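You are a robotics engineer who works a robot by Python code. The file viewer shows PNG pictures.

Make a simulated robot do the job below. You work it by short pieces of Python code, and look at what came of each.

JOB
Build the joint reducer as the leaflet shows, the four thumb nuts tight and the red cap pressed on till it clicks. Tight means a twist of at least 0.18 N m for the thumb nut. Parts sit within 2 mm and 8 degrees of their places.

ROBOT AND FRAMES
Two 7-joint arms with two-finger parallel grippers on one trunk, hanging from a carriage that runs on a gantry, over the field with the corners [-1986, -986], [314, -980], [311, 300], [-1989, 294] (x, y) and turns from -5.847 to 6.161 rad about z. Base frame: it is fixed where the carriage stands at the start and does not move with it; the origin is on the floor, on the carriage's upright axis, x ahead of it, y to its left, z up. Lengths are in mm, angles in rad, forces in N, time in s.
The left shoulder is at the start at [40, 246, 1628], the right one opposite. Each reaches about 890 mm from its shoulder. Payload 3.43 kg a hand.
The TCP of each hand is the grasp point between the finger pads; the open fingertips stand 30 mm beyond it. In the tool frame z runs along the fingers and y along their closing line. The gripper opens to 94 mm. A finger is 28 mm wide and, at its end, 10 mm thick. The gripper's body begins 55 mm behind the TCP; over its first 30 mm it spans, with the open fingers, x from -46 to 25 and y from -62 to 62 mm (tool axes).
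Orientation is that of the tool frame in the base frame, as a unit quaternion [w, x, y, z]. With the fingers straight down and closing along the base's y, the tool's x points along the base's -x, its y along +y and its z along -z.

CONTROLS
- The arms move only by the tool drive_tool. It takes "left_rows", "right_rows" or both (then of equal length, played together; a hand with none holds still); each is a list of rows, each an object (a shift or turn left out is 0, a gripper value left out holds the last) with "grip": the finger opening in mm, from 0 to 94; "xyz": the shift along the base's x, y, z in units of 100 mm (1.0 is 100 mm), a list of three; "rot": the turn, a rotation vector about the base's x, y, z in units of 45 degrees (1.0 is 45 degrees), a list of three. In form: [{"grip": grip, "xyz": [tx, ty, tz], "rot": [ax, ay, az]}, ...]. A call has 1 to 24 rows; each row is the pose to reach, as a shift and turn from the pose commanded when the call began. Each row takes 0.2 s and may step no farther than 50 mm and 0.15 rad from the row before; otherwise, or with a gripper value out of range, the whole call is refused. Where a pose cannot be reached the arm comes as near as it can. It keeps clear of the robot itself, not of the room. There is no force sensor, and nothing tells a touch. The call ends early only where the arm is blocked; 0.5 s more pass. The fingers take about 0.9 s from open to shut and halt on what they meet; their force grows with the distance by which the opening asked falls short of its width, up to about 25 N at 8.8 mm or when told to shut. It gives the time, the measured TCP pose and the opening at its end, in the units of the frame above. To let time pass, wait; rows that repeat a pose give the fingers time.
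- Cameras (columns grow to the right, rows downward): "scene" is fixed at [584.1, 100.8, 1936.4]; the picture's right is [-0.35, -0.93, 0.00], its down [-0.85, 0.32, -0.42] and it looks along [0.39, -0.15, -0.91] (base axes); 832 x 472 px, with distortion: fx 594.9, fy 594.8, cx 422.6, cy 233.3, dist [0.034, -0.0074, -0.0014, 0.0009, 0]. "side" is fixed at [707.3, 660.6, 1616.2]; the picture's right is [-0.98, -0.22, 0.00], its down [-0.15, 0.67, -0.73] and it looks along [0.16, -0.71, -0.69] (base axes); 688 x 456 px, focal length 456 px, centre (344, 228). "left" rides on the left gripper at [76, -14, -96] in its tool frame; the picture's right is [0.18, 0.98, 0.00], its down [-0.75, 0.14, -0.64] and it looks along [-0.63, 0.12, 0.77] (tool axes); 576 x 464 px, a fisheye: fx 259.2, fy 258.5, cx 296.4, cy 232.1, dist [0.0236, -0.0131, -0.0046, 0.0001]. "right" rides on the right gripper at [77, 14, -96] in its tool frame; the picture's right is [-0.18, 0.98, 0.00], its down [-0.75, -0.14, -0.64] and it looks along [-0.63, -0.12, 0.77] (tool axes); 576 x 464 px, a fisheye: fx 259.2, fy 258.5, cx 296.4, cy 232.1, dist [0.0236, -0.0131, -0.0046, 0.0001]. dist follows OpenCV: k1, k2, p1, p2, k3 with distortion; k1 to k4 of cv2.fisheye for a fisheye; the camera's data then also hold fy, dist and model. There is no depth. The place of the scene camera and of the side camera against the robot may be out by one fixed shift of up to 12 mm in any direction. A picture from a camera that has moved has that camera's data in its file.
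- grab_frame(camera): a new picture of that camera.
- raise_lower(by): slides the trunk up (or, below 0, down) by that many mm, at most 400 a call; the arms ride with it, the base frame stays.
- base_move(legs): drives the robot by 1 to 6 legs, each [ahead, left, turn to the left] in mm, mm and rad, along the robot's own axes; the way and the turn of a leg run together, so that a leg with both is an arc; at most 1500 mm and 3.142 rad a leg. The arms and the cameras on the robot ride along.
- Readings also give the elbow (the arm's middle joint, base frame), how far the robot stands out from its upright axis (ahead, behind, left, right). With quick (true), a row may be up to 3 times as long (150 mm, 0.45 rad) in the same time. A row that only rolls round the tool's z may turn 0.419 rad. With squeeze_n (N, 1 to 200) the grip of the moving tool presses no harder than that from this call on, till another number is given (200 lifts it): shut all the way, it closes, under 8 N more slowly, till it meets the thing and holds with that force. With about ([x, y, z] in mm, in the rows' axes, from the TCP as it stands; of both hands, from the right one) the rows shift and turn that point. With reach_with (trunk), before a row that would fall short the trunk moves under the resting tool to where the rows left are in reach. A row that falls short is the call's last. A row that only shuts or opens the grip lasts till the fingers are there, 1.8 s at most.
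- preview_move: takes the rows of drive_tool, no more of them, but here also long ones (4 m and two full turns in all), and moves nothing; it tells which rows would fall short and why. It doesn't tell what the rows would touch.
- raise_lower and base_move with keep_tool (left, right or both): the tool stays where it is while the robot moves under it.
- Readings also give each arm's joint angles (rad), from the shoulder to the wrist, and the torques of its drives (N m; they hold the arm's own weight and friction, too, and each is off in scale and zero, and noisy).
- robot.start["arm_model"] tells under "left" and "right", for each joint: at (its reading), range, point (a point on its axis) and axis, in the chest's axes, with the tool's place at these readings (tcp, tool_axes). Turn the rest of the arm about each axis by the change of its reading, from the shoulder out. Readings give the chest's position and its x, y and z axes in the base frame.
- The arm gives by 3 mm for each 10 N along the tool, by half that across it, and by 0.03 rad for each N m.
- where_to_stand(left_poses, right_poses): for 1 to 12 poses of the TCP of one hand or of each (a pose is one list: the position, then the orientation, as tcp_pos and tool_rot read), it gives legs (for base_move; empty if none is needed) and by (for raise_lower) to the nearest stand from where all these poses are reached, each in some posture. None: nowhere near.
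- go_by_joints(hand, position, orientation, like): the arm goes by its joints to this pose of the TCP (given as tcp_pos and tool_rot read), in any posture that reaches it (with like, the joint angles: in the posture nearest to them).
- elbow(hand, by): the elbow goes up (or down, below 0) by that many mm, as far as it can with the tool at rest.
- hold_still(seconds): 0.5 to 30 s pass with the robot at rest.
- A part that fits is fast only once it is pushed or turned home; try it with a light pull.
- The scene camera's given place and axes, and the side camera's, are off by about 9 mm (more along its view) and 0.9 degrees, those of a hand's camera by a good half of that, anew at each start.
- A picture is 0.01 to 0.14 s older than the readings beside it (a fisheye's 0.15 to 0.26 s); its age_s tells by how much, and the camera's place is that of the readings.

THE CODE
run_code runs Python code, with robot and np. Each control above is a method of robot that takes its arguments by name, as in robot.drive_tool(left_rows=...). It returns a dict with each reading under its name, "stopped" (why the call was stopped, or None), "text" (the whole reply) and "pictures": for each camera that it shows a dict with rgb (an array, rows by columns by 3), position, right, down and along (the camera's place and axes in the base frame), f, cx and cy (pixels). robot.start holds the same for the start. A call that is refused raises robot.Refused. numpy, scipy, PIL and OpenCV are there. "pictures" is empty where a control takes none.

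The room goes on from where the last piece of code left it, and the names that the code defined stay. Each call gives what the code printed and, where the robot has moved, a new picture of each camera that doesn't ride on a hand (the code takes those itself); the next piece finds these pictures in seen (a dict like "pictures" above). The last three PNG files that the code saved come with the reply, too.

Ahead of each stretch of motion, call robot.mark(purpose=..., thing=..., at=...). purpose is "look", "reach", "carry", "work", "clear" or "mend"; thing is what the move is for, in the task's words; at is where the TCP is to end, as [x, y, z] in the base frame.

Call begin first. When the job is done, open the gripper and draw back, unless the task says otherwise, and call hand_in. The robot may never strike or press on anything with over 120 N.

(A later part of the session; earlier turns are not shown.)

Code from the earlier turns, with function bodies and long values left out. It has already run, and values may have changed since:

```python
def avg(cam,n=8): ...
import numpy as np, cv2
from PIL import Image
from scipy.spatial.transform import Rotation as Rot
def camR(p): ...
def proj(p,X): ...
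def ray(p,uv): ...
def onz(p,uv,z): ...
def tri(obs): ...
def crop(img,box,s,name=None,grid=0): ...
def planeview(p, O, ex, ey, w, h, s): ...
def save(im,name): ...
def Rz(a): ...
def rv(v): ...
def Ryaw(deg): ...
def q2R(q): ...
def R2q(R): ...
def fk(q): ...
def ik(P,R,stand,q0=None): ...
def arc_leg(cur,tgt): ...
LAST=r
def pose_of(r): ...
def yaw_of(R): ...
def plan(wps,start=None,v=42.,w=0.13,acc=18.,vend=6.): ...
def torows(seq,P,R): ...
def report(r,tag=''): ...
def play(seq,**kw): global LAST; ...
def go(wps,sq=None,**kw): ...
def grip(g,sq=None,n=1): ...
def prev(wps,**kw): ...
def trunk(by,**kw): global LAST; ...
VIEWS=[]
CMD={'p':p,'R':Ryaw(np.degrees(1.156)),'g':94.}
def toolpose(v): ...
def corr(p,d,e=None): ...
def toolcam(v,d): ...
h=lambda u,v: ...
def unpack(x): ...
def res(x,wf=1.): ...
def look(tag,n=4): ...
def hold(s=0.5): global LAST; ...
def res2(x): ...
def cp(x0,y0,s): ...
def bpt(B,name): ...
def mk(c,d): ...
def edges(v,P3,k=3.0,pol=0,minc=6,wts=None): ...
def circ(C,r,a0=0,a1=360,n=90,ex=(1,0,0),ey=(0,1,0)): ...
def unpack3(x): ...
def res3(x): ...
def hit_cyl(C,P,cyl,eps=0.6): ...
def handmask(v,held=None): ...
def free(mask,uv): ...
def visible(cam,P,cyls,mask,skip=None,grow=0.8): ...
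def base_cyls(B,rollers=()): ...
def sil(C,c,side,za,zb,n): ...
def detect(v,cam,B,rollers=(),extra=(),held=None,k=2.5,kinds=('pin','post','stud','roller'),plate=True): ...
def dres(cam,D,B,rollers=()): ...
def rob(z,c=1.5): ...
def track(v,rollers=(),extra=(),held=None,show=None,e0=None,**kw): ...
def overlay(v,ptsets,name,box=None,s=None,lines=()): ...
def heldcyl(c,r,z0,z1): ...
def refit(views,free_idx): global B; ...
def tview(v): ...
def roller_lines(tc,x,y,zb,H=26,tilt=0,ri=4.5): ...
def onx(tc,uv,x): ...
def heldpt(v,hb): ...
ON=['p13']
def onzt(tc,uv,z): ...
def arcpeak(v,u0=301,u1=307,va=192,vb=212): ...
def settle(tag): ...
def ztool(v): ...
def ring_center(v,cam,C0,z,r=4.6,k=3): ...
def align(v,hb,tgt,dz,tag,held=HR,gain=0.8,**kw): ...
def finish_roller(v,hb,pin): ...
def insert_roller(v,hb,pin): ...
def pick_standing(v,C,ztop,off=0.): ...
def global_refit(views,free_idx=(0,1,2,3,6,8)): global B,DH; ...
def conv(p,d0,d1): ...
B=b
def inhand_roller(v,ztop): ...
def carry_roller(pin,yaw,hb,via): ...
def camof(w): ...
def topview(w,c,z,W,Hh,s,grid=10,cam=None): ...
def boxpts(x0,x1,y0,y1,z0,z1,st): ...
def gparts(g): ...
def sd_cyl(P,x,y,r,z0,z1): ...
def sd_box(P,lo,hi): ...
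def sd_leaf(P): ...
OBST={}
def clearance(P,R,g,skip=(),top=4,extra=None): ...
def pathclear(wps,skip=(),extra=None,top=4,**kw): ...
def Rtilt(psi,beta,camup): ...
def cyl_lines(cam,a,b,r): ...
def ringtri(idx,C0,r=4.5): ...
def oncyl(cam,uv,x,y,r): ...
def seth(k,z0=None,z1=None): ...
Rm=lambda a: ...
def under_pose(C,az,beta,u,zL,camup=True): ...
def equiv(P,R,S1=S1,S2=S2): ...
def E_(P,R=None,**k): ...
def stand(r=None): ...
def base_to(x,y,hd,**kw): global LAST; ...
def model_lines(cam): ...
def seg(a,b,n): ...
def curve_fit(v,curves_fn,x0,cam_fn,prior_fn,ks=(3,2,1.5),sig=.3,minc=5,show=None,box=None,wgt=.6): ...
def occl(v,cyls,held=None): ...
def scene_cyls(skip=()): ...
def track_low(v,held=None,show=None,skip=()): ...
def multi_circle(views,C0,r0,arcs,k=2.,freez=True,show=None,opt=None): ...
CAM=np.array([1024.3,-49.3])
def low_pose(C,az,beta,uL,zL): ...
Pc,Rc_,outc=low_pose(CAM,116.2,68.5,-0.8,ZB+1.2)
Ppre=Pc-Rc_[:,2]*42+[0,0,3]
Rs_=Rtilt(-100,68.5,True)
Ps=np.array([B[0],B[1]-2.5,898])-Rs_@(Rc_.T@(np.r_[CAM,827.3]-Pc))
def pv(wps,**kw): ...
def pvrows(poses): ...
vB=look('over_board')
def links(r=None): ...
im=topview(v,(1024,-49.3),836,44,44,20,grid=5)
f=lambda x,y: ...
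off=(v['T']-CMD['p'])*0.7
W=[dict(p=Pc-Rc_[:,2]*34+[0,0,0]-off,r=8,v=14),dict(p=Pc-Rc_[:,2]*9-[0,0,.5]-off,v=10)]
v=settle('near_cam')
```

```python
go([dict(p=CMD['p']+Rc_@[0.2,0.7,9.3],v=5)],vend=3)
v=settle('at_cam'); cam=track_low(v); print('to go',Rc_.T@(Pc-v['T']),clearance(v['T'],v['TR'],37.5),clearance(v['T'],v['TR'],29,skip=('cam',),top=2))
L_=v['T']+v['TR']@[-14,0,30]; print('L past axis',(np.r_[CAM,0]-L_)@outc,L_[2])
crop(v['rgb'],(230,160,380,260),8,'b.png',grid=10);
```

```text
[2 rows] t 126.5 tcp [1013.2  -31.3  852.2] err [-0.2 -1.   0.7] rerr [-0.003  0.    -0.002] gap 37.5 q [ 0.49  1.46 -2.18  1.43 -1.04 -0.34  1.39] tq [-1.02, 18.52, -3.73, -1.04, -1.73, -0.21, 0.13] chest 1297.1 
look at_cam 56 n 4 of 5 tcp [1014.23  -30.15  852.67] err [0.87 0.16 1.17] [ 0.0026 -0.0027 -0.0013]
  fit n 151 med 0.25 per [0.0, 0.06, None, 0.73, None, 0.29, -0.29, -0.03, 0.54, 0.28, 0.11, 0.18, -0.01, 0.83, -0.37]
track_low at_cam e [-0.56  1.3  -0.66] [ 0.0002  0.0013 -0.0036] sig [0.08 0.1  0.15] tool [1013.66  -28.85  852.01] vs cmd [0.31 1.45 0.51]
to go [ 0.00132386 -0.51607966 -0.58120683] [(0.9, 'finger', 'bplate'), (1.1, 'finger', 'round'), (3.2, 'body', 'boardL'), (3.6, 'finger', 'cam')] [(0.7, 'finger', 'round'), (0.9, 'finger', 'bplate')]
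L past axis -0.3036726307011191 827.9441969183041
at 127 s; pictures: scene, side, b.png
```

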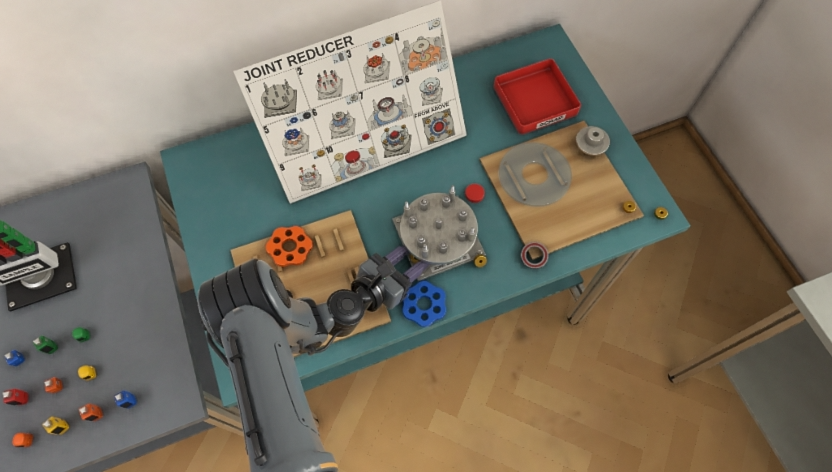

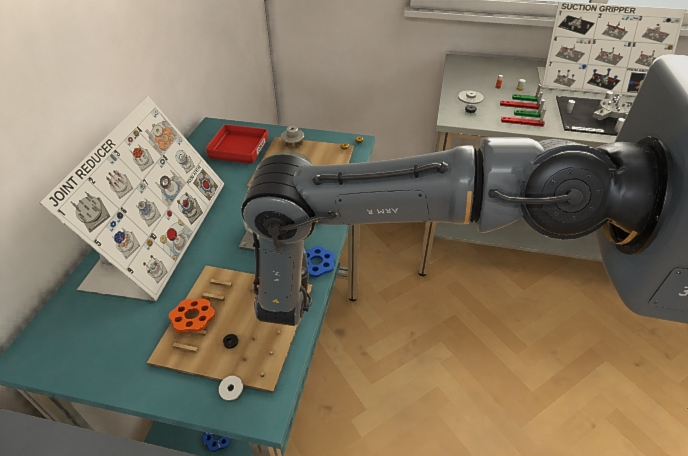

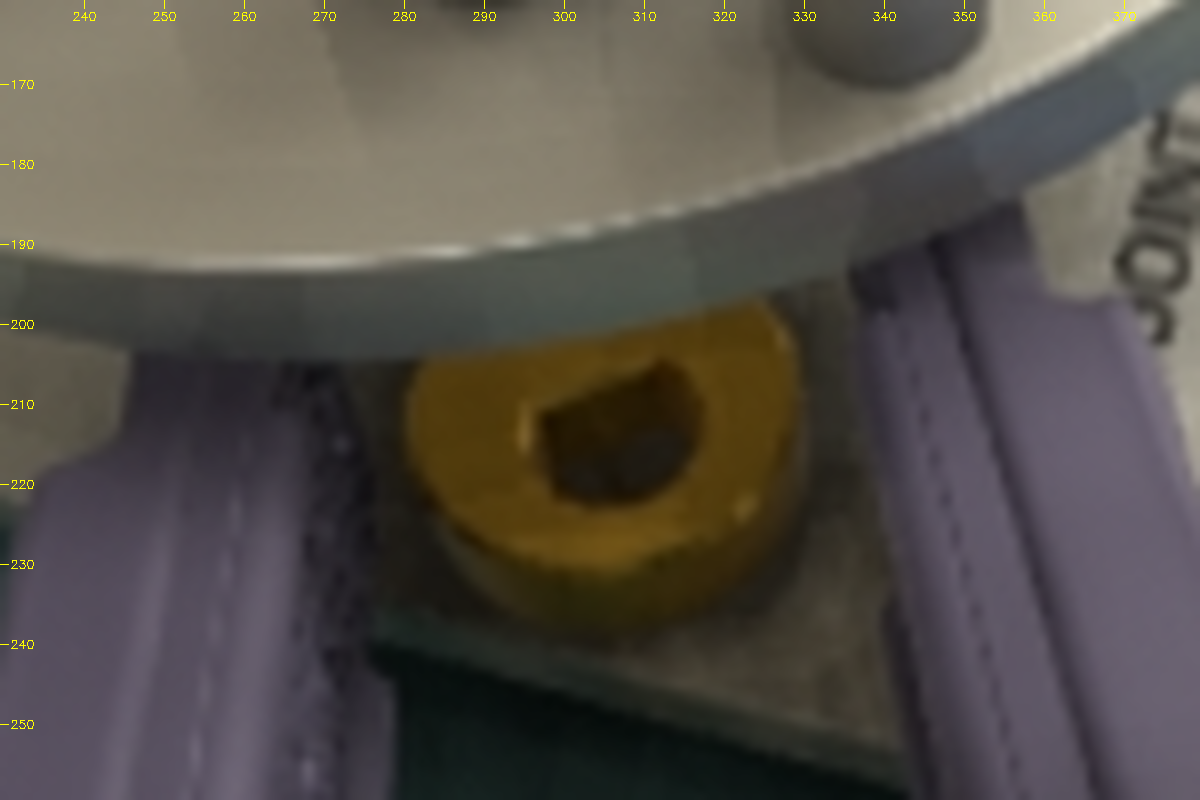

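```python
import inspect
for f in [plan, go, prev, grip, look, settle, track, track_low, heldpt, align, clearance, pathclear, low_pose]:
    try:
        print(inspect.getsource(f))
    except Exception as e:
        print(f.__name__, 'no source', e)
crop(v['rgb'],(0,0,576,464),2,'a.png')
print(v.keys())
print(OBST)
```

```text
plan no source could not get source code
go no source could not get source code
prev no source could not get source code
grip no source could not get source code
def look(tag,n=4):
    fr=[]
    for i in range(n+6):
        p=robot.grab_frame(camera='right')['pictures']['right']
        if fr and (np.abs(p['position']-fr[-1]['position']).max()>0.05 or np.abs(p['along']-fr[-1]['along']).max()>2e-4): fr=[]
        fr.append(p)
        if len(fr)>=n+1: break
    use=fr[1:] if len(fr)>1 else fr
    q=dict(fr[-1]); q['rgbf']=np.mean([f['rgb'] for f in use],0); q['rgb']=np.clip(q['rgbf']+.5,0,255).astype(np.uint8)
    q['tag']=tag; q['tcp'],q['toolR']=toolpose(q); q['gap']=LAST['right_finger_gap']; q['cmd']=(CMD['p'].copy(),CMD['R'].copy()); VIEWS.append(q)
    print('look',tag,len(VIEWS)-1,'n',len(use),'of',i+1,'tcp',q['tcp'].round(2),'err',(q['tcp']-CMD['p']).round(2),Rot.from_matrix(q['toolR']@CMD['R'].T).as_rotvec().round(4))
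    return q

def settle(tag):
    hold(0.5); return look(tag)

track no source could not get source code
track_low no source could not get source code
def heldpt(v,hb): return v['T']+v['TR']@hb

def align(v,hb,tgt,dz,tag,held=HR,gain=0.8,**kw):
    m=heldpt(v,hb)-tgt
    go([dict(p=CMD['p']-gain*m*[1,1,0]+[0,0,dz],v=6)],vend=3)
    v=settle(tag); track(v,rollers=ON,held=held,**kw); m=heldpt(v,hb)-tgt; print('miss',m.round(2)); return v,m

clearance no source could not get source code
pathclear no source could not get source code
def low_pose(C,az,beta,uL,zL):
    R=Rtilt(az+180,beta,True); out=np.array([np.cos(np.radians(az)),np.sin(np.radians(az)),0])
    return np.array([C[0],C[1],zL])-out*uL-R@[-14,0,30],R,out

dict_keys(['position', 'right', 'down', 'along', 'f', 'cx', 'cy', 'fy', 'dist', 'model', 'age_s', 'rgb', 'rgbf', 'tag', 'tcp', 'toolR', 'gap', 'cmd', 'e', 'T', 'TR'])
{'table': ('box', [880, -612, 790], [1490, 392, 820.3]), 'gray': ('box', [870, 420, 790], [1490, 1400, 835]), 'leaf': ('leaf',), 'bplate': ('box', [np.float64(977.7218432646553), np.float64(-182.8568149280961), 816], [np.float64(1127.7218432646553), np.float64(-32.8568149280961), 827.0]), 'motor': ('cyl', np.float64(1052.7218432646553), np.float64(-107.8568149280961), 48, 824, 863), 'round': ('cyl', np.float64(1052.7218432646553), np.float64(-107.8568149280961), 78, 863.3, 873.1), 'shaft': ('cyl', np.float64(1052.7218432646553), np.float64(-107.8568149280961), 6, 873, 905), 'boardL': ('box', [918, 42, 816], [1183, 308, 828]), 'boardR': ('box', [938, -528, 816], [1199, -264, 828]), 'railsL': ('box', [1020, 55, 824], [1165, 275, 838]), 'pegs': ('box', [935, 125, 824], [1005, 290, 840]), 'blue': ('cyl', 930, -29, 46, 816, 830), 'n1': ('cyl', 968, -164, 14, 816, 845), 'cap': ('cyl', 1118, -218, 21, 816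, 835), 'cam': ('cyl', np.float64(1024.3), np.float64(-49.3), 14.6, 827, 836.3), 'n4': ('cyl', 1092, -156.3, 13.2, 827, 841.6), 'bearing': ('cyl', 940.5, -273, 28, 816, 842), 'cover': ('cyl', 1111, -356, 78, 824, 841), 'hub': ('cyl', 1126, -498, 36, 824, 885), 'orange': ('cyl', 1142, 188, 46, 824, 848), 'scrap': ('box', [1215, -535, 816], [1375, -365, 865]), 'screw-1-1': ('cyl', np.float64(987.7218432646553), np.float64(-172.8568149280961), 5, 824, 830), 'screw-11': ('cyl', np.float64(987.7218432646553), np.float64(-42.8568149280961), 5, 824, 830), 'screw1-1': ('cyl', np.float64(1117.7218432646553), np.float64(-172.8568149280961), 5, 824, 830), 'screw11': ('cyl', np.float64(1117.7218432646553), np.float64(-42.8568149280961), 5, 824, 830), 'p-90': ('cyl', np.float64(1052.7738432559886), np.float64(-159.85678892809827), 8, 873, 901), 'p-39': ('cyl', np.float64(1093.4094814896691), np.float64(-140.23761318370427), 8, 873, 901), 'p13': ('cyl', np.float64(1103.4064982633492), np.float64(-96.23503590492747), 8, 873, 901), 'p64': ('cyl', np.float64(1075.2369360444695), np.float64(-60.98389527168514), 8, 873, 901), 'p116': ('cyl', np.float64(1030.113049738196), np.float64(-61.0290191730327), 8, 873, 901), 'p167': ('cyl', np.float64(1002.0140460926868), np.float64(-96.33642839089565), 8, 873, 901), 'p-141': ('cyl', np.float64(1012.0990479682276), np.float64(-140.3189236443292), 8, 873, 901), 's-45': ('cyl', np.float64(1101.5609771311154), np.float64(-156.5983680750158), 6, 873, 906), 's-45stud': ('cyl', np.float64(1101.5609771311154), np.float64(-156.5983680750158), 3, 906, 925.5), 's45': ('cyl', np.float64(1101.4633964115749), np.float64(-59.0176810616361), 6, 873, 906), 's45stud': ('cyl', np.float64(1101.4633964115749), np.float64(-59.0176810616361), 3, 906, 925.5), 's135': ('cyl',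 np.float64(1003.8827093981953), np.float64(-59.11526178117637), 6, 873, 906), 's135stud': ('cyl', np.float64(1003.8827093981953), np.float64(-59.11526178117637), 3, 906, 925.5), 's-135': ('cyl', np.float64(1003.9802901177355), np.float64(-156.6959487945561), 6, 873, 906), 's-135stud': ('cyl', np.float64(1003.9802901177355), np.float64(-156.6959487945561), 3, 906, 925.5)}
at 127 s; pictures: a.png
```

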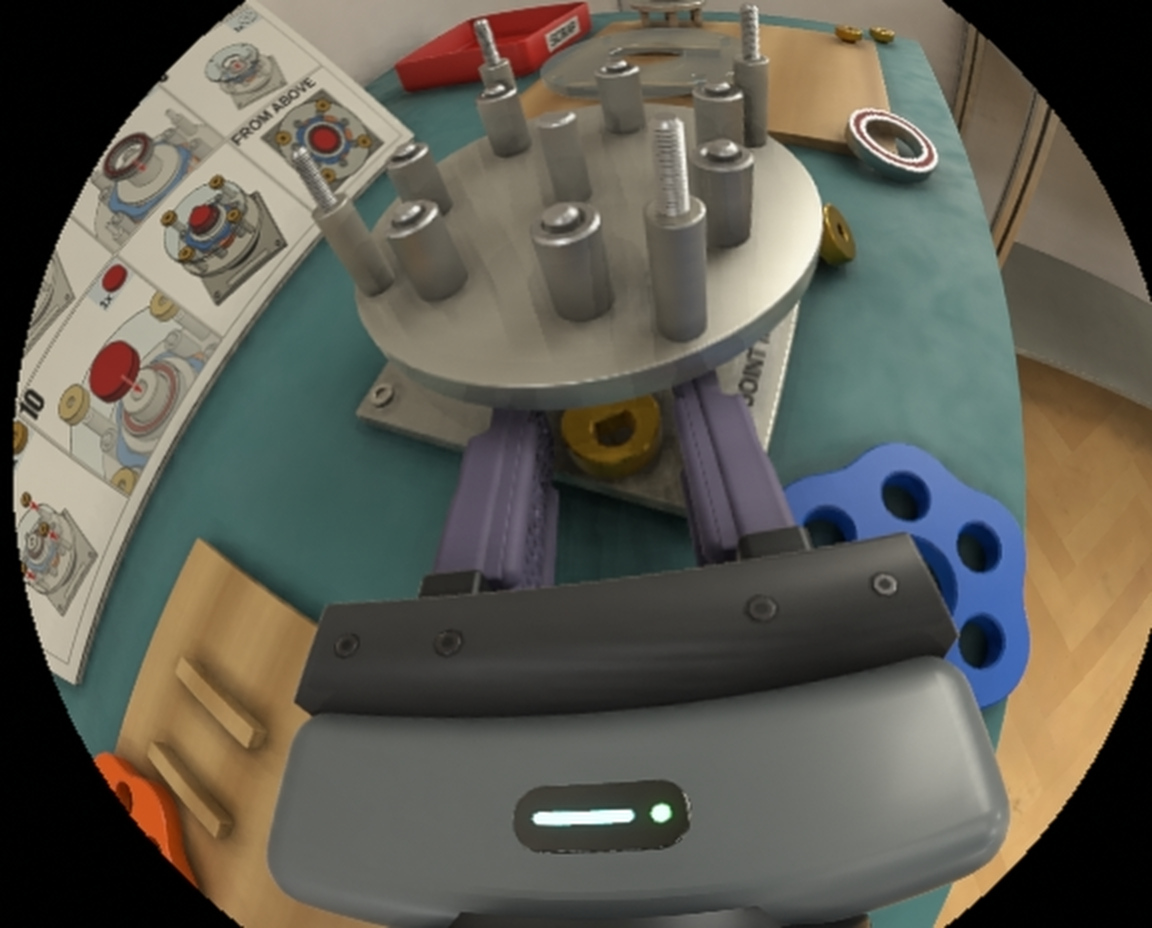

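```python
r=grip(0)
print(LAST['right_finger_gap'], LAST['stopped'], LAST['right_tcp_pos'])
v=look('cam_gripped')
crop(v['rgb'],(220,150,400,290),6,'a.png')
track_low(v)
print(v['T'], v['T']-CMD['p'])
```

```text
[1 rows] t 127.9 tcp [1013.3  -31.2  852.2] err [-0.1 -0.9  0.7] rerr [-0.001 -0.001 -0.001] gap 28.9 q [ 0.49  1.46 -2.18  1.43 -1.04 -0.34  1.39] tq [-1.88, 17.59, -3.7, -0.75, -1.61, -0.12, 0.05] chest 1297.1 
28.9 None [1013.3, -31.2, 852.2]
look cam_gripped 57 n 4 of 5 tcp [1014.25  -30.15  852.68] err [0.89 0.16 1.18] [ 0.0026 -0.003  -0.0014]
  fit n 152 med 0.24 per [0.04, 0.03, None, 0.84, None, 0.25, -0.34, -0.15, 0.48, 0.09, 0.29, 0.19, -0.05, 0.84, -0.26]
track_low cam_gripped e [-0.51  1.41 -0.66] [ 0.0002  0.0012 -0.0037] sig [0.08 0.1  0.16] tool [1013.74  -28.74  852.02] vs cmd [0.38 1.57 0.52]
[1013.73939125  -28.73760718  852.01769852] [0.38131686 1.56965505 0.52298229]
at 128 s; pictures: scene, side, a.png
```

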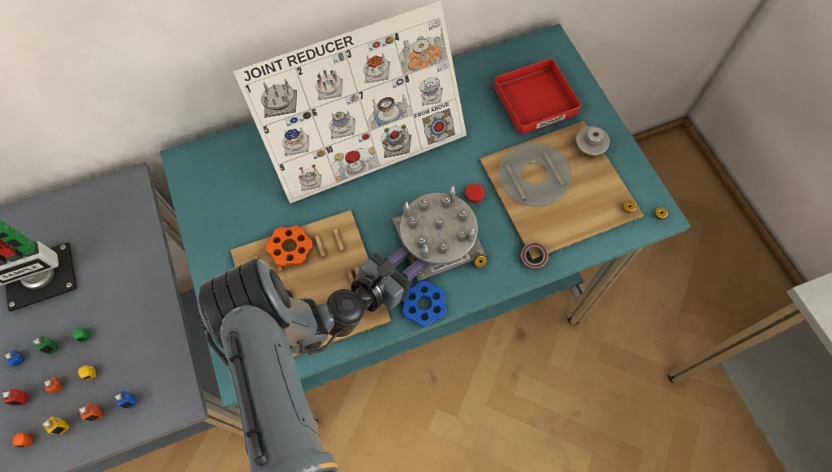

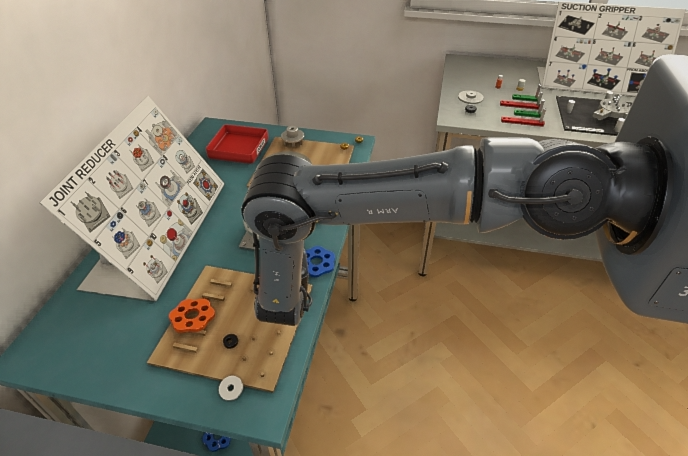

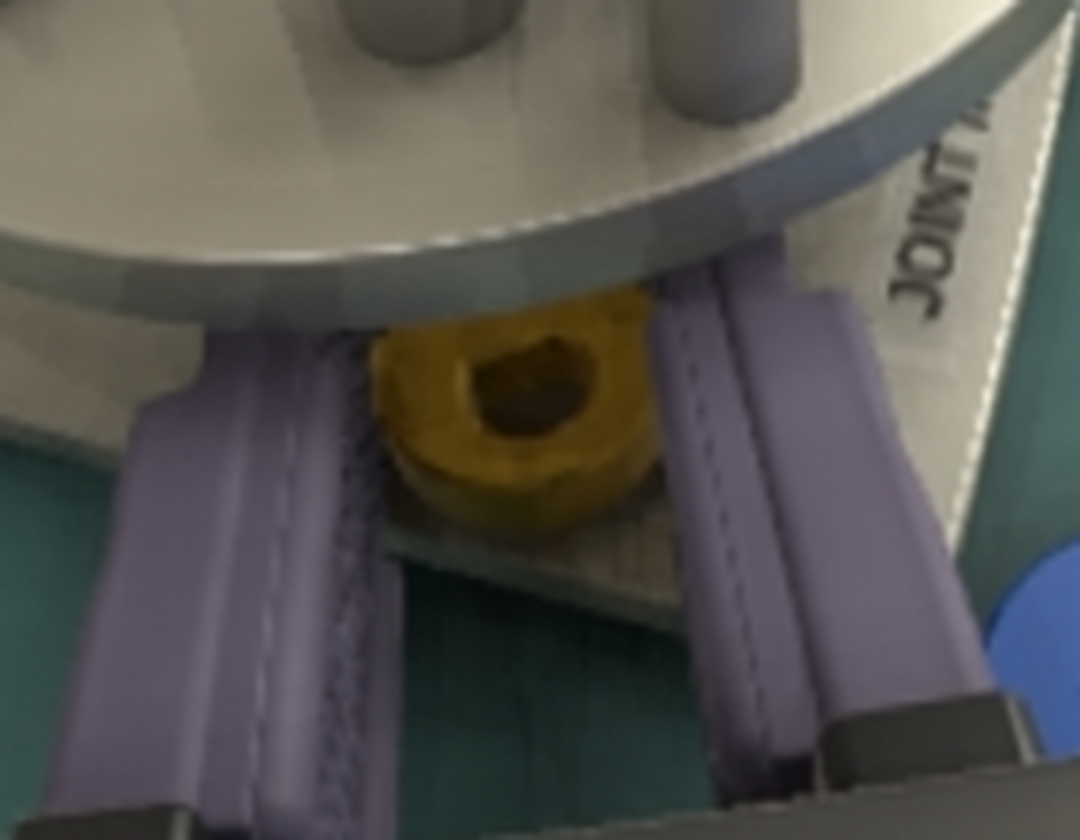

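```python
print(Ppre,Pc,Ps,outc)
print(Rs_)
d=CMD['p']-Pc
w1=Ppre+d*[1,1,0]
Ph=Ps+[0,0,35]-np.array([0.3,1.4,0.5])
wps=[dict(p=w1,R=Rc_,g=0,r=12,v=25),dict(p=np.array([w1[0]+4,w1[1]-2,Ph[2]+12]),R=Rc_,r=30),dict(p=Ph,R=Rs_)]
print(prev(wps))
try:
    CMD['g']=30
    wc=[dict(w) for w in wps]; wc[0]['g']=30
    print(pathclear(wc,skip=('cam',)))
finally:
    CMD['g']=0
```

```text
[996.6356637    6.921355   870.61393428] [1013.88862538  -28.1412929   852.22088275] [1056.81672948  -87.13356118  922.92088275] [-0.44150585  0.89725837  0.        ]
[[-0.06364227 -0.98480775 -0.16156532]
 [-0.36093325  0.17364818 -0.91628243]
 [ 0.93041757  0.         -0.36650123]]
11 rows: every row is in reach
None
[(-1.2, 1, 'finger', 'round'), (2.9, 0, 'finger', 'bplate'), (4.9, 0, 'body', 'boardL'), (5.0, 0, 'finger', 'screw-11')]
at 128 s; pictures: scene, side
```

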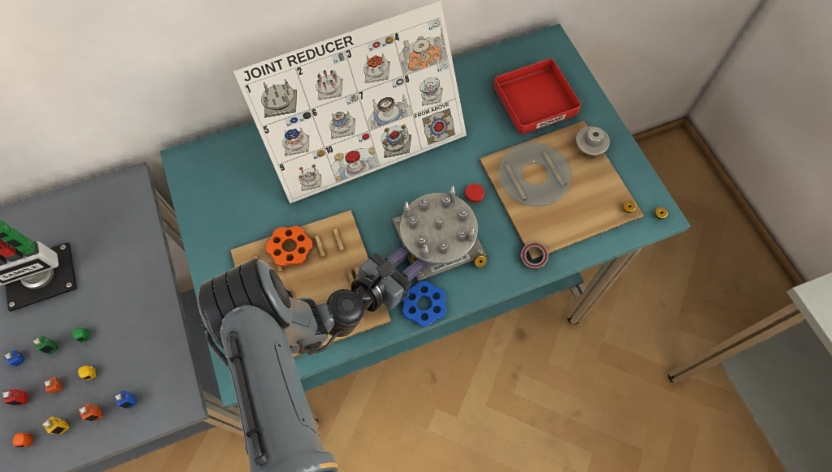

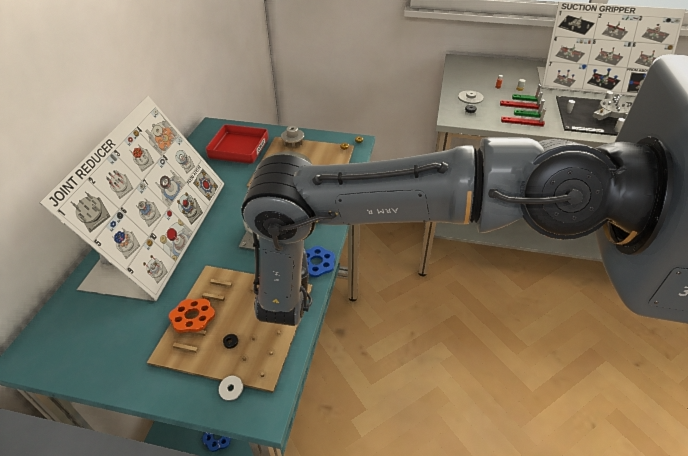

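```python
off=np.array([0.35,1.5,0.5])
p0=CMD['p'].copy()
wps=[dict(p=p0+outc*22+[0,0,5],R=Rc_,g=0,r=6,v=14),dict(p=p0+outc*48+[0,0,14],R=Rc_,r=14,v=25),dict(p=p0+outc*46+[0,0,Ph[2]+12-p0[2]],R=Rc_,r=30),dict(p=Ph,R=Rs_)]
prev(wps)
wc=[dict(w) for w in wps]
for w in wc: w['p']=w['p']+off; w['g']=30
st=dict(p=p0+off,R=CMD['R'],g=30)
print(pathclear(wc,skip=('cam',),start=st,top=6))
rows=plan(wps)
print(type(rows), rows if len(str(rows))<3000 else len(rows))
```

```text
12 rows: every row is in reach
Traceback (most recent call last):
  File "code86", line 8, in <module>
    print(pathclear(wc,skip=('cam',),start=st,top=6))
          ~~~~~~~~~^^^^^^^^^^^^^^^^^^^^^^^^^^^^^^^^^
ValueError: could not convert string to float: 'p'
at 128 s; pictures: scene, side
```

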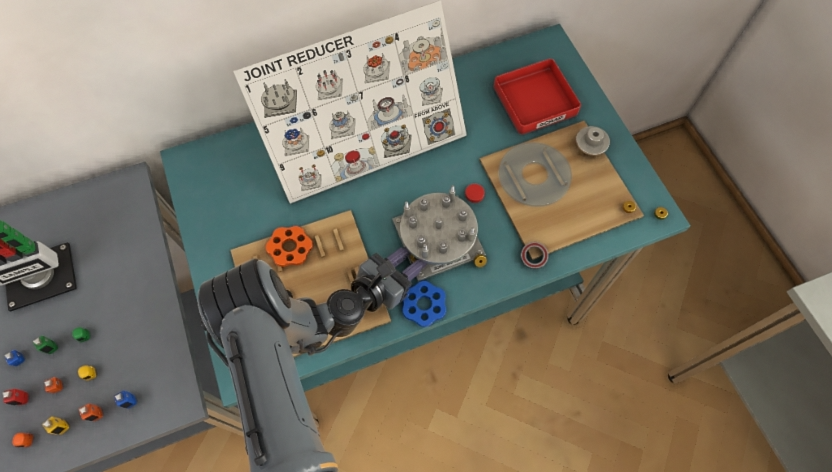

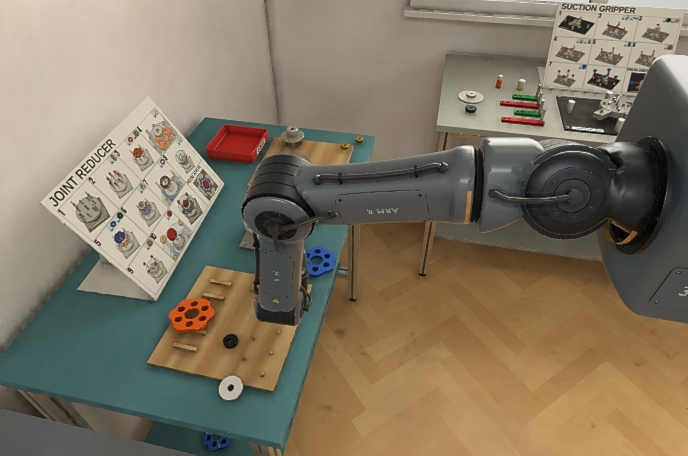

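```python
st=(p0+off,CMD['R'],30)
print(pathclear(wc,skip=('cam',),start=st,top=6))
rows=plan(wps)
print(type(rows), len(rows))
print(rows[0] if isinstance(rows,list) else [type(x) for x in rows])
import dis
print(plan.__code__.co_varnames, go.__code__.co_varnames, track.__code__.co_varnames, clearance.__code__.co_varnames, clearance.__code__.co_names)
```

```text
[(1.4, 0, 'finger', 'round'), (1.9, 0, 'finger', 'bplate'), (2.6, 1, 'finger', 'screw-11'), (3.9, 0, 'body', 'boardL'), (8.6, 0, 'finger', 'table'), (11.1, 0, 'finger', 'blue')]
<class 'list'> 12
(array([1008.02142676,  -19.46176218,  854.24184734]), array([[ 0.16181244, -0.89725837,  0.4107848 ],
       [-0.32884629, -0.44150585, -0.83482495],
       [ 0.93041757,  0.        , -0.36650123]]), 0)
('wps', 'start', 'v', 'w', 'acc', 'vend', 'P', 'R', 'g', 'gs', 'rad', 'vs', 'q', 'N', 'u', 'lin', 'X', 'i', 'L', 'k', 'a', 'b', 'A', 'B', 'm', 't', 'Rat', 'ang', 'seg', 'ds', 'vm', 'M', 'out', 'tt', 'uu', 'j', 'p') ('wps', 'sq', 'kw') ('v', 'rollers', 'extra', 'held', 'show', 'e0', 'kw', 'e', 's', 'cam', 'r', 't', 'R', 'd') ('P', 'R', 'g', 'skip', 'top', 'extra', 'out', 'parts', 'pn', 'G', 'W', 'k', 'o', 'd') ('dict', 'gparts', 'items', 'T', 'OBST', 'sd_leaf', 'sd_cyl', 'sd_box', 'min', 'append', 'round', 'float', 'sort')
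at 128 s; pictures: none, as the robot has not moved
```

```python
robot.mark(purpose='carry',thing='brass cam',at=Ps.round(1).tolist())
go(wps)
OBST.pop('cam',None)
v=settle('cam_hover')
crop(v['rgb'],(0,0,576,464),2,'a.png')
crop(v['rgb'],(220,140,400,300),6,'b.png',grid=10)
```

```text
[12 rows] t 130.8 tcp [1057.3  -90.4  958.2] err [ 0.8 -1.9  0.8] rerr [ 0.001 -0.001  0.002] gap 28.9 q [ 0.31  1.54 -2.14  0.98 -1.1   0.48  1.14] tq [-3.63, 22.88, -4.87, -4.5, -1.47, -0.41, 0.14] chest 1296.7 
look cam_hover 58 n 4 of 5 tcp [1057.23  -89.6   958.29] err [ 0.71 -1.06  0.87] [ 0.0017 -0.0032  0.0017]
at 131 s; pictures: scene, side, a.png, b.png
```

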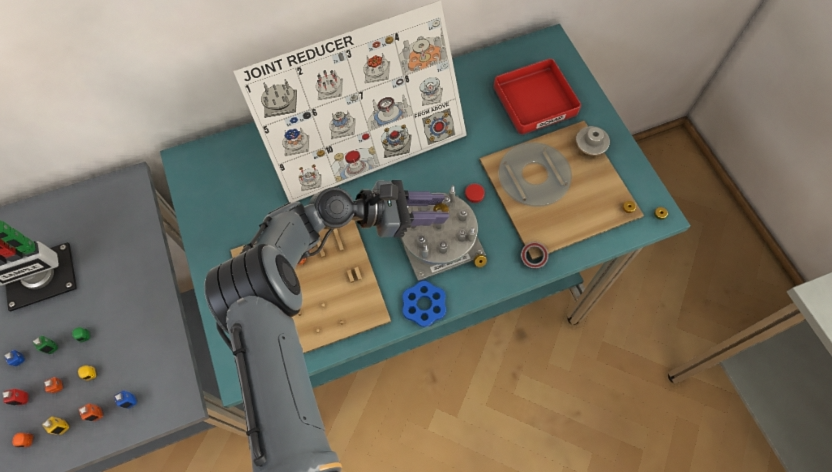

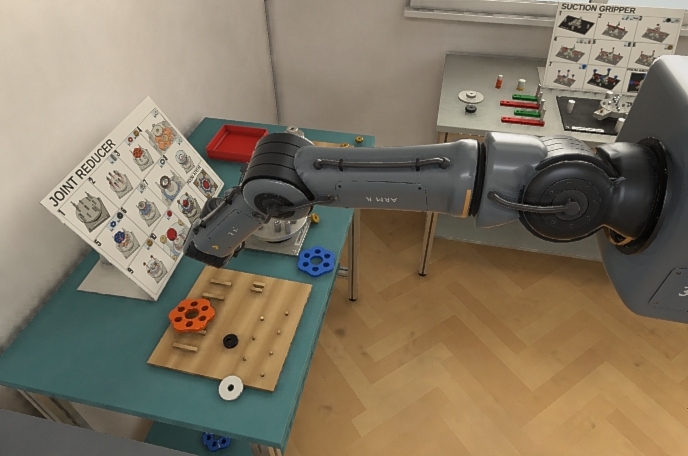

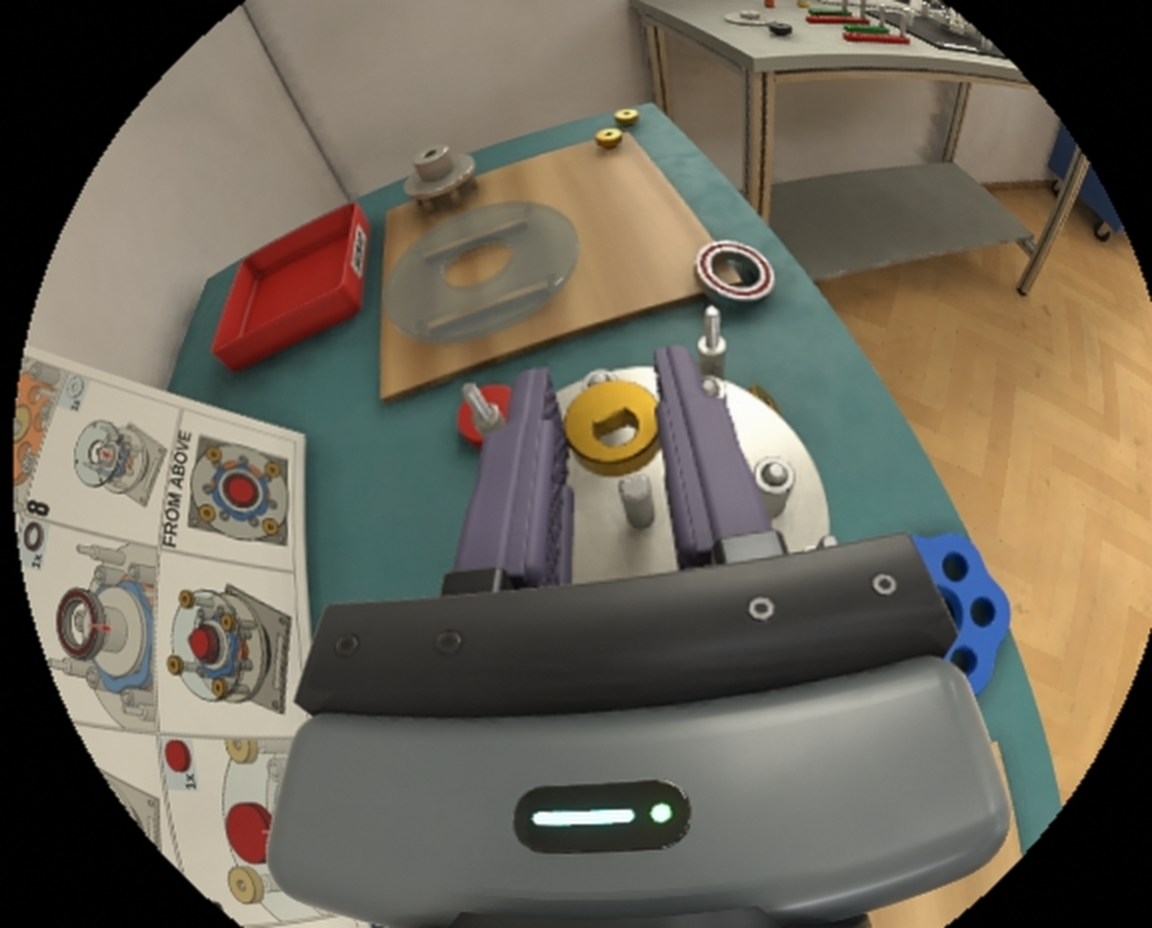

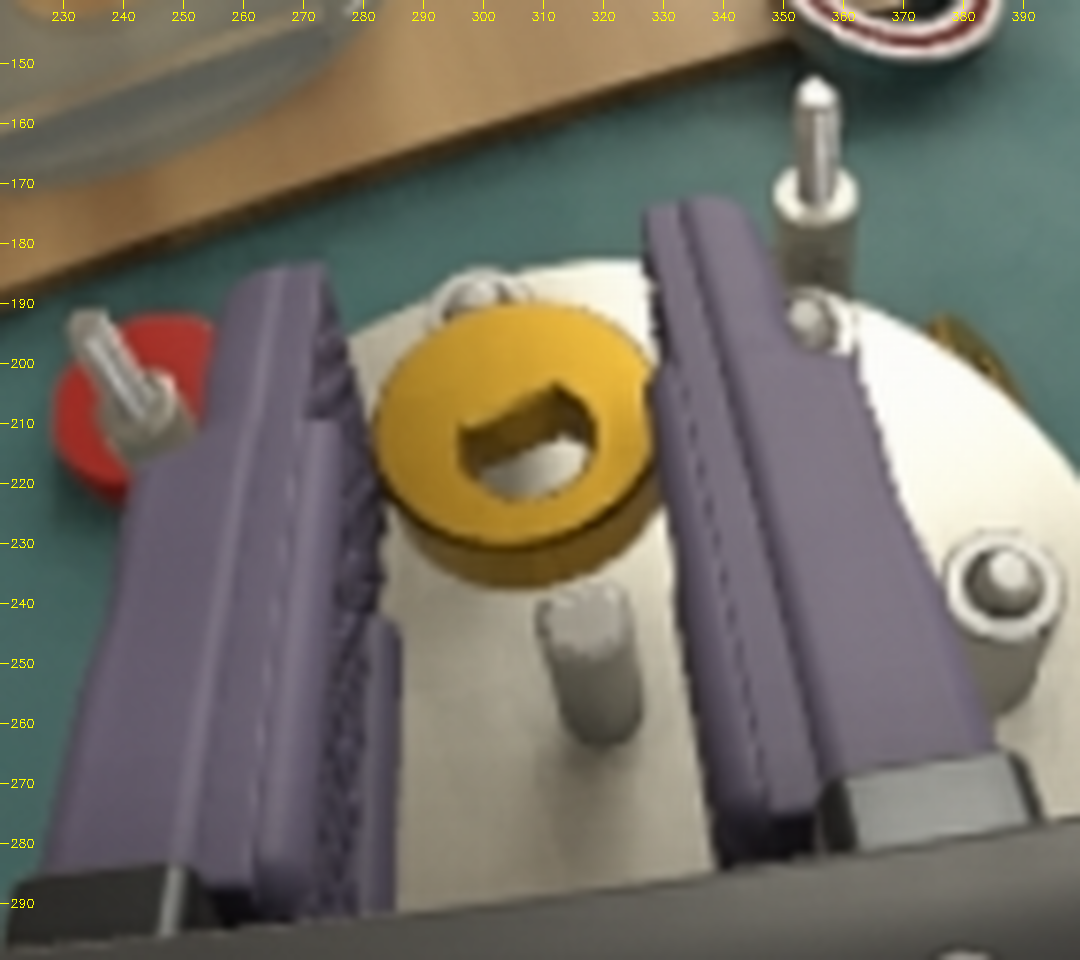

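```python
from scipy.optimize import least_squares
def efit(v,curves_fn,x0,cam_fn,prior_fn,ks=(3,2,1.5,1.5),sig=0.3,minc=5,show=None,box=None,s=None,verbose=True):
    """curves_fn(x)-> list of P3 or (P3,opt) ; opt: pol,wts,ok(fn of uv,P),k"""
    x=np.array(x0,float)
    def norm(c): return c if isinstance(c,tuple) else (c,{})
    for k in ks:
        cam=cam_fn(x); cam=dict(cam); cam['rgbf']=v['rgbf']; M=[]
        for c in curves_fn(x):
            P,o=norm(c)
            uv,ok,st=edges(cam,P,k=min(k,o.get('k',9)),pol=o.get('pol',0),minc=o.get('minc',minc),wts=o.get('wts'))
            p=proj(cam,P); t=np.gradient(p,axis=0); n=np.stack([t[:,1],-t[:,0]],1); n/=np.linalg.norm(n,axis=1)[:,None]+1e-9
            if 'ok' in o: ok&=o['ok'](p,P)
            step=np.linalg.norm(t,axis=1); w=np.sqrt(np.clip(step/2.5,0,1))*o.get('w',1)
            M.append((uv,ok,n,w))
        def res(x,parts=False):
            cam=cam_fn(x); r=[]
            for c,(uv,ok,n,w) in zip(curves_fn(x),M):
                d=((uv-proj(cam,norm(c)[0]))*n).sum(1)[ok]
                r.append(d if parts else d/np.sqrt(np.sqrt(1+(d/sig/1.5)**2))*w[ok]/sig)
            return r if parts else np.concatenate(r+[np.atleast_1d(prior_fn(x))])
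        so=least_squares(res,x,x_scale='jac'); x=so.x
    sg=np.sqrt(np.diag(np.linalg.pinv(so.jac.T@so.jac))); pr=res(x,True)
    if verbose: print('efit n',sum(len(r) for r in pr),'med',np.median(np.abs(np.concatenate(pr))).round(2),'per',[(len(r),float(np.median(r).round(2))) if len(r) else None for r in pr])
    if show:
        cam=cam_fn(x); overlay(v,[m[0][m[1]] for m in M],show,box=box,s=s,lines=[proj(cam,norm(c)[0]) for c in curves_fn(x)])
    return x,sg
track(v,rollers=ON,held=heldcyl([0,0,0],16,10,40) if False else None,show='a.png')
print(v['T'],v['T']-CMD['p'])
tv=tview(v); RF=CMD['R'].T   # level frame -> tool
def Lp(P): return P@RF.T
c0=(np.array([1024.5,-49.3,836.3])-VIEWS[57]['T'])@VIEWS[57]['TR']; print('tool',c0,'level',CMD['R']@c0)
def camcurves(x,hidden=True):
    c=x[:3]; Rm=Rot.from_rotvec([x[3],x[4],0]).as_matrix()@Rz(np.degrees(x[5])) if False else Rot.from_rotvec([x[3],x[4],0]).as_matrix()@Rot.from_rotvec([0,0,x[5]]).as_matrix()
    R0,e,rh,df,th,ch=x[6:12]
    f=lambda P:Lp(c+P@Rm.T)   # local: +x = flat direction
    a=np.degrees(np.arccos(df/rh))
    hy=np.sqrt(rh*rh-df*df)
    return [f(circ([0,0,0],R0-ch*0.5,-62,75,40)),f(circ([0,0,0],R0-ch,110,250,40)),f(circ([0,0,-th],R0,125,215,30)),
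            f(circ([-e,0,0],rh,a+12,360-a-12,50)),f(seg([-e+df,-hy*.7,0],[-e+df,hy*.7,0],12)),f(seg([-e+df,-hy*.6,-th],[-e+df,hy*.6,-th],12))]
x0=np.r_[CMD['R']@c0,0,0,np.radians(-90),15,2.6,6.4,4,9,0.5]
overlay(v,[proj(tv,Lp(x0[None,:3]))],'b.png',box=(270,175,345,250),s=12,lines=[proj(tv,c) for c in camcurves(x0)])
```

```text
track cam_hover e [ 0.56  1.01 -0.26] [0.0014 0.0007 0.0011] n 36 med 0.1 tool [1057.78  -88.58  958.02]
[1057.7830458   -88.58437523  958.02302294] [ 1.26631632 -0.05081404  0.60214018]
tool [-6.07764592 -0.64915429 27.35488192] level [ -3.39351276 -22.98389777 -15.68034632]
at 131 s; pictures: a.png, b.png
```

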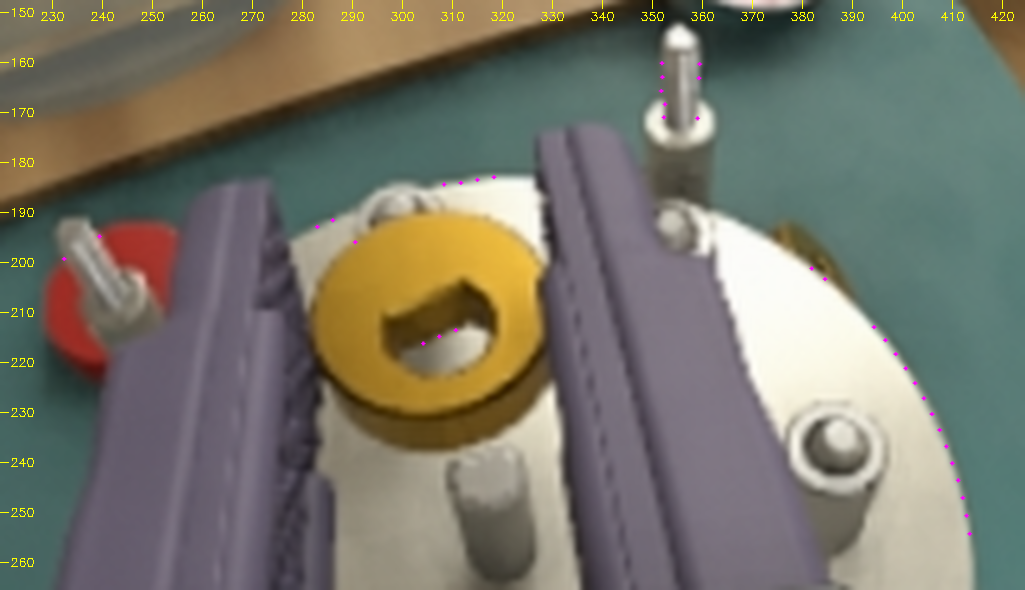

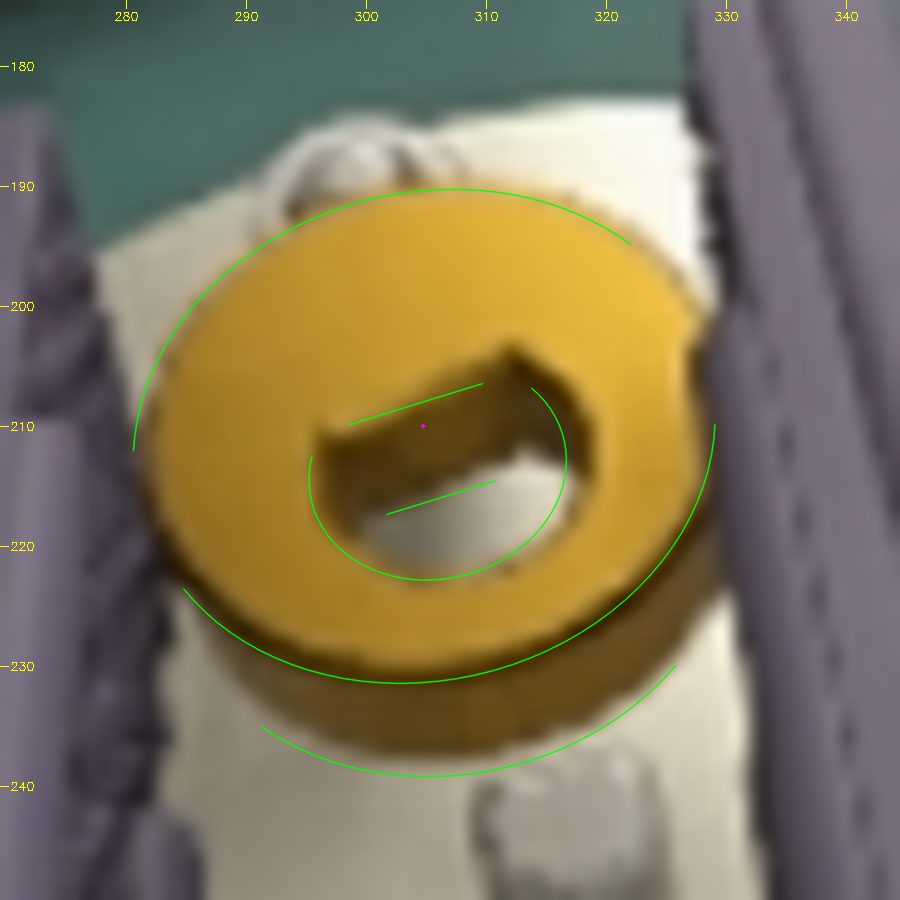

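```python
def camcurves(x):
    c=x[:3]; Rm=Rot.from_rotvec([x[3],x[4],0]).as_matrix()@Rot.from_rotvec([0,0,x[5]]).as_matrix()
    R0,e,rh,df,th,ch=x[6:12]
    f=lambda P:Lp(c+P@Rm.T)   # local: +x = flat direction
    hy=5.0
    return [(f(circ([0,0,-ch*.3],R0-ch*0.3,-75,60,50)),dict(wts=[0,0,1])),(f(circ([0,0,0],R0-ch,110,235,40)),dict(wts=[1,0,0],pol=0)),(f(circ([0,0,-th+ch*.5],R0-ch*.3,122,215,30)),{}),
            (f(circ([-e,0,0],rh,62,100,12)),dict(wts=[1,0,0])),(f(circ([-e,0,0],rh,250,298,14)),dict(wts=[1,0,0])),(f(circ([-e,0,-.3],rh-.3,135,225,24)),dict(wts=[-.5,0,1])),
            (f(seg([-e+df,-hy*.8,0],[-e+df,hy*.8,0],14)),dict(wts=[1,0,0])),(f(seg([-e+df-.3,-hy*.75,-th+.4],[-e+df-.3,hy*.6,-th+.4],14)),dict(wts=[0,0,1]))]
x0=np.r_[CMD['R']@c0+[-0.7,-0.7,0],0,0,np.radians(-88),15,2.5,6.7,4.5,9,0.5]
pr=lambda x:np.r_[(x[2]-x0[2])/1.0,x[3]/.05,x[4]/.05,(x[6]-15)/.15,(x[7]-2.5)/.5,(x[8]-6.6)/.6,(x[9]-4.3)/1,(x[10]-9)/1,(x[11]-.6)/.2]
xc,sg=efit(v,camcurves,x0,lambda x:tv,pr,show='b.png',box=(270,175,345,250),s=12)
print(xc.round(3),np.degrees(xc[3:6]).round(1)); print(sg.round(3))
def camhole(x,z): 
    Rm=Rot.from_rotvec([x[3],x[4],0]).as_matrix()@Rot.from_rotvec([0,0,x[5]]).as_matrix()
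    return Lp(x[:3]+Rm@[-x[7],0,z])
hb=camhole(xc,-xc[10]); print('hole bottom',heldpt(v,hb),'shaft',B[:2])
print(Rot.from_matrix(v['TR']@CMD['R'].T).as_rotvec())
```

```text
efit n 194 med 0.16 per [(46, -0.01), (40, 0.05), (30, -0.11), (12, -0.13), (14, 0.04), (24, -0.0), (14, 0.63), (14, -0.2)]
[ -3.931 -23.348 -15.399  -0.008   0.007  -1.431  15.022   2.783   6.854   4.328   9.579   0.937] [ -0.5   0.4 -82. ]
[0.06  0.59  0.855 0.012 0.008 0.026 0.113 0.136 0.083 0.167 0.254 0.141]
hole bottom [1053.51691699 -109.1890178   932.94956043] shaft [1052.72184326 -107.85681493]
[ 0.00314313 -0.0025867   0.00279161]
at 131 s; pictures: b.png
```

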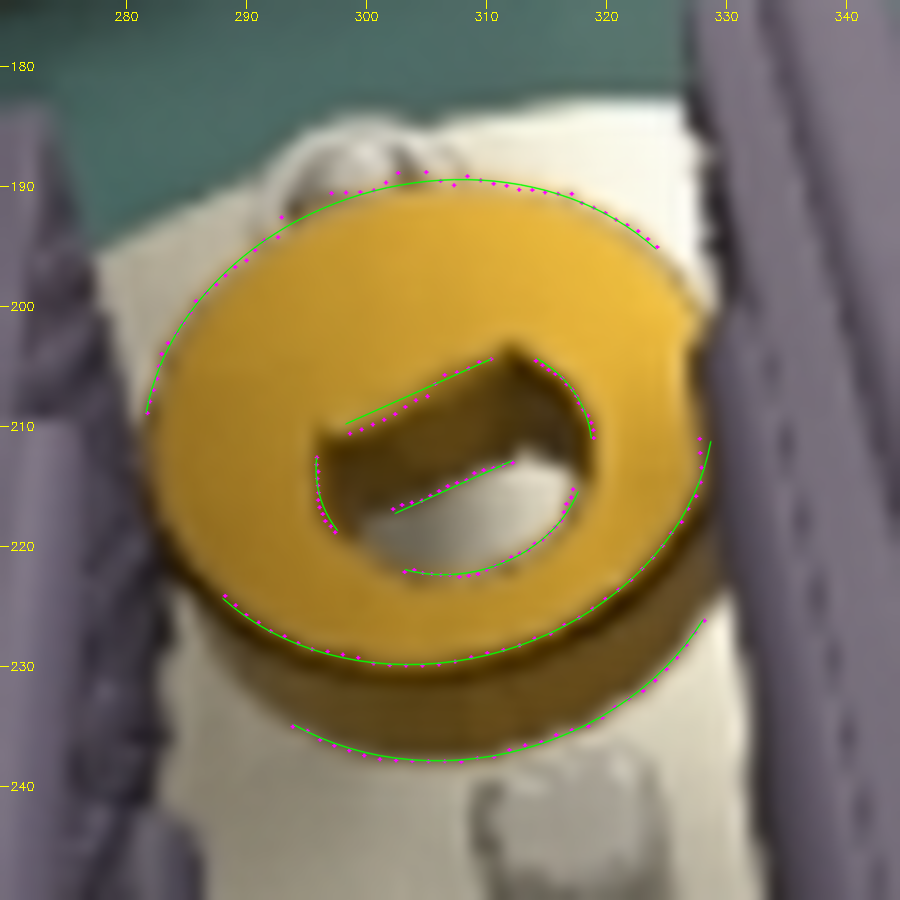

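```python
ct=heldpt(v,Lp(xc[:3]))
im1=topview(v,ct,ct[2],40,40,12,grid=5); im2=topview(v,B[:2],904,40,40,12,grid=5)
Image.fromarray(np.hstack([im1,im2])).save('a.png')
for psi in (-100,-104,-106,-108):
    R=Rtilt(psi,68.5,True)
    for zb in (901,899,897):
        P=np.array([B[0],B[1],zb])-R@hb
        print(psi,zb,P.round(1),clearance(P,R,30,skip=('shaft',),top=2),clearance(P,R,34.5,skip=('shaft',),top=2))
```

```text
-100 901 [1057.1  -87.2  926. ] [(6.8, 'finger', 's45stud'), (13.1, 'finger', 'p116')] [(4.5, 'finger', 's45stud'), (13.0, 'finger', 'p116')]
-100 899 [1057.1  -87.2  924. ] [(6.8, 'finger', 's45stud'), (11.3, 'finger', 'p116')] [(4.5, 'finger', 's45stud'), (11.2, 'finger', 'p116')]
-100 897 [1057.1  -87.2  922. ] [(6.8, 'finger', 's45stud'), (9.4, 'finger', 'p116')] [(4.5, 'finger', 's45stud'), (9.4, 'finger', 'p116')]
-104 901 [1058.5  -87.5  926. ] [(2.8, 'finger', 's45stud'), (12.6, 'finger', 'p116')] [(0.5, 'finger', 's45stud'), (12.2, 'finger', 'p13')]
-104 899 [1058.5  -87.5  924. ] [(2.8, 'finger', 's45stud'), (10.8, 'finger', 'p116')] [(0.5, 'finger', 's45stud'), (10.5, 'finger', 'p116')]
-104 897 [1058.5  -87.5  922. ] [(2.8, 'finger', 's45stud'), (8.9, 'finger', 'p116')] [(0.5, 'finger', 's45stud'), (8.6, 'finger', 'p116')]
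-106 901 [1059.2  -87.8  926. ] [(0.8, 'finger', 's45stud'), (12.4, 'finger', 'p116')] [(-0.8, 'finger', 's45stud'), (11.7, 'finger', 'p13')]
-106 899 [1059.2  -87.8  924. ] [(0.7, 'finger', 's45stud'), (10.7, 'finger', 'p116')] [(-1.4, 'finger', 's45stud'), (10.0, 'finger', 'p13')]
-106 897 [1059.2  -87.8  922. ] [(0.7, 'finger', 's45stud'), (8.8, 'finger', 'p116')] [(-1.5, 'finger', 's45stud'), (8.4, 'finger', 'p116')]
-108 901 [1059.9  -88.   926. ] [(0.1, 'finger', 's45stud'), (12.3, 'finger', 'p116')] [(-0.3, 'finger', 's45stud'), (11.4, 'finger', 'p13')]
-108 899 [1059.9  -88.   924. ] [(-1.4, 'finger', 's45stud'), (10.5, 'finger', 'p116')] [(-1.9, 'finger', 's45stud'), (9.6, 'finger', 'p13')]
-108 897 [1059.9  -88.   922. ] [(-1.4, 'finger', 's45stud'), (8.7, 'finger', 'p116')] [(-2.2, 'finger', 's45stud'), (7.9, 'finger', 'p13')]
at 131 s; pictures: a.png
```

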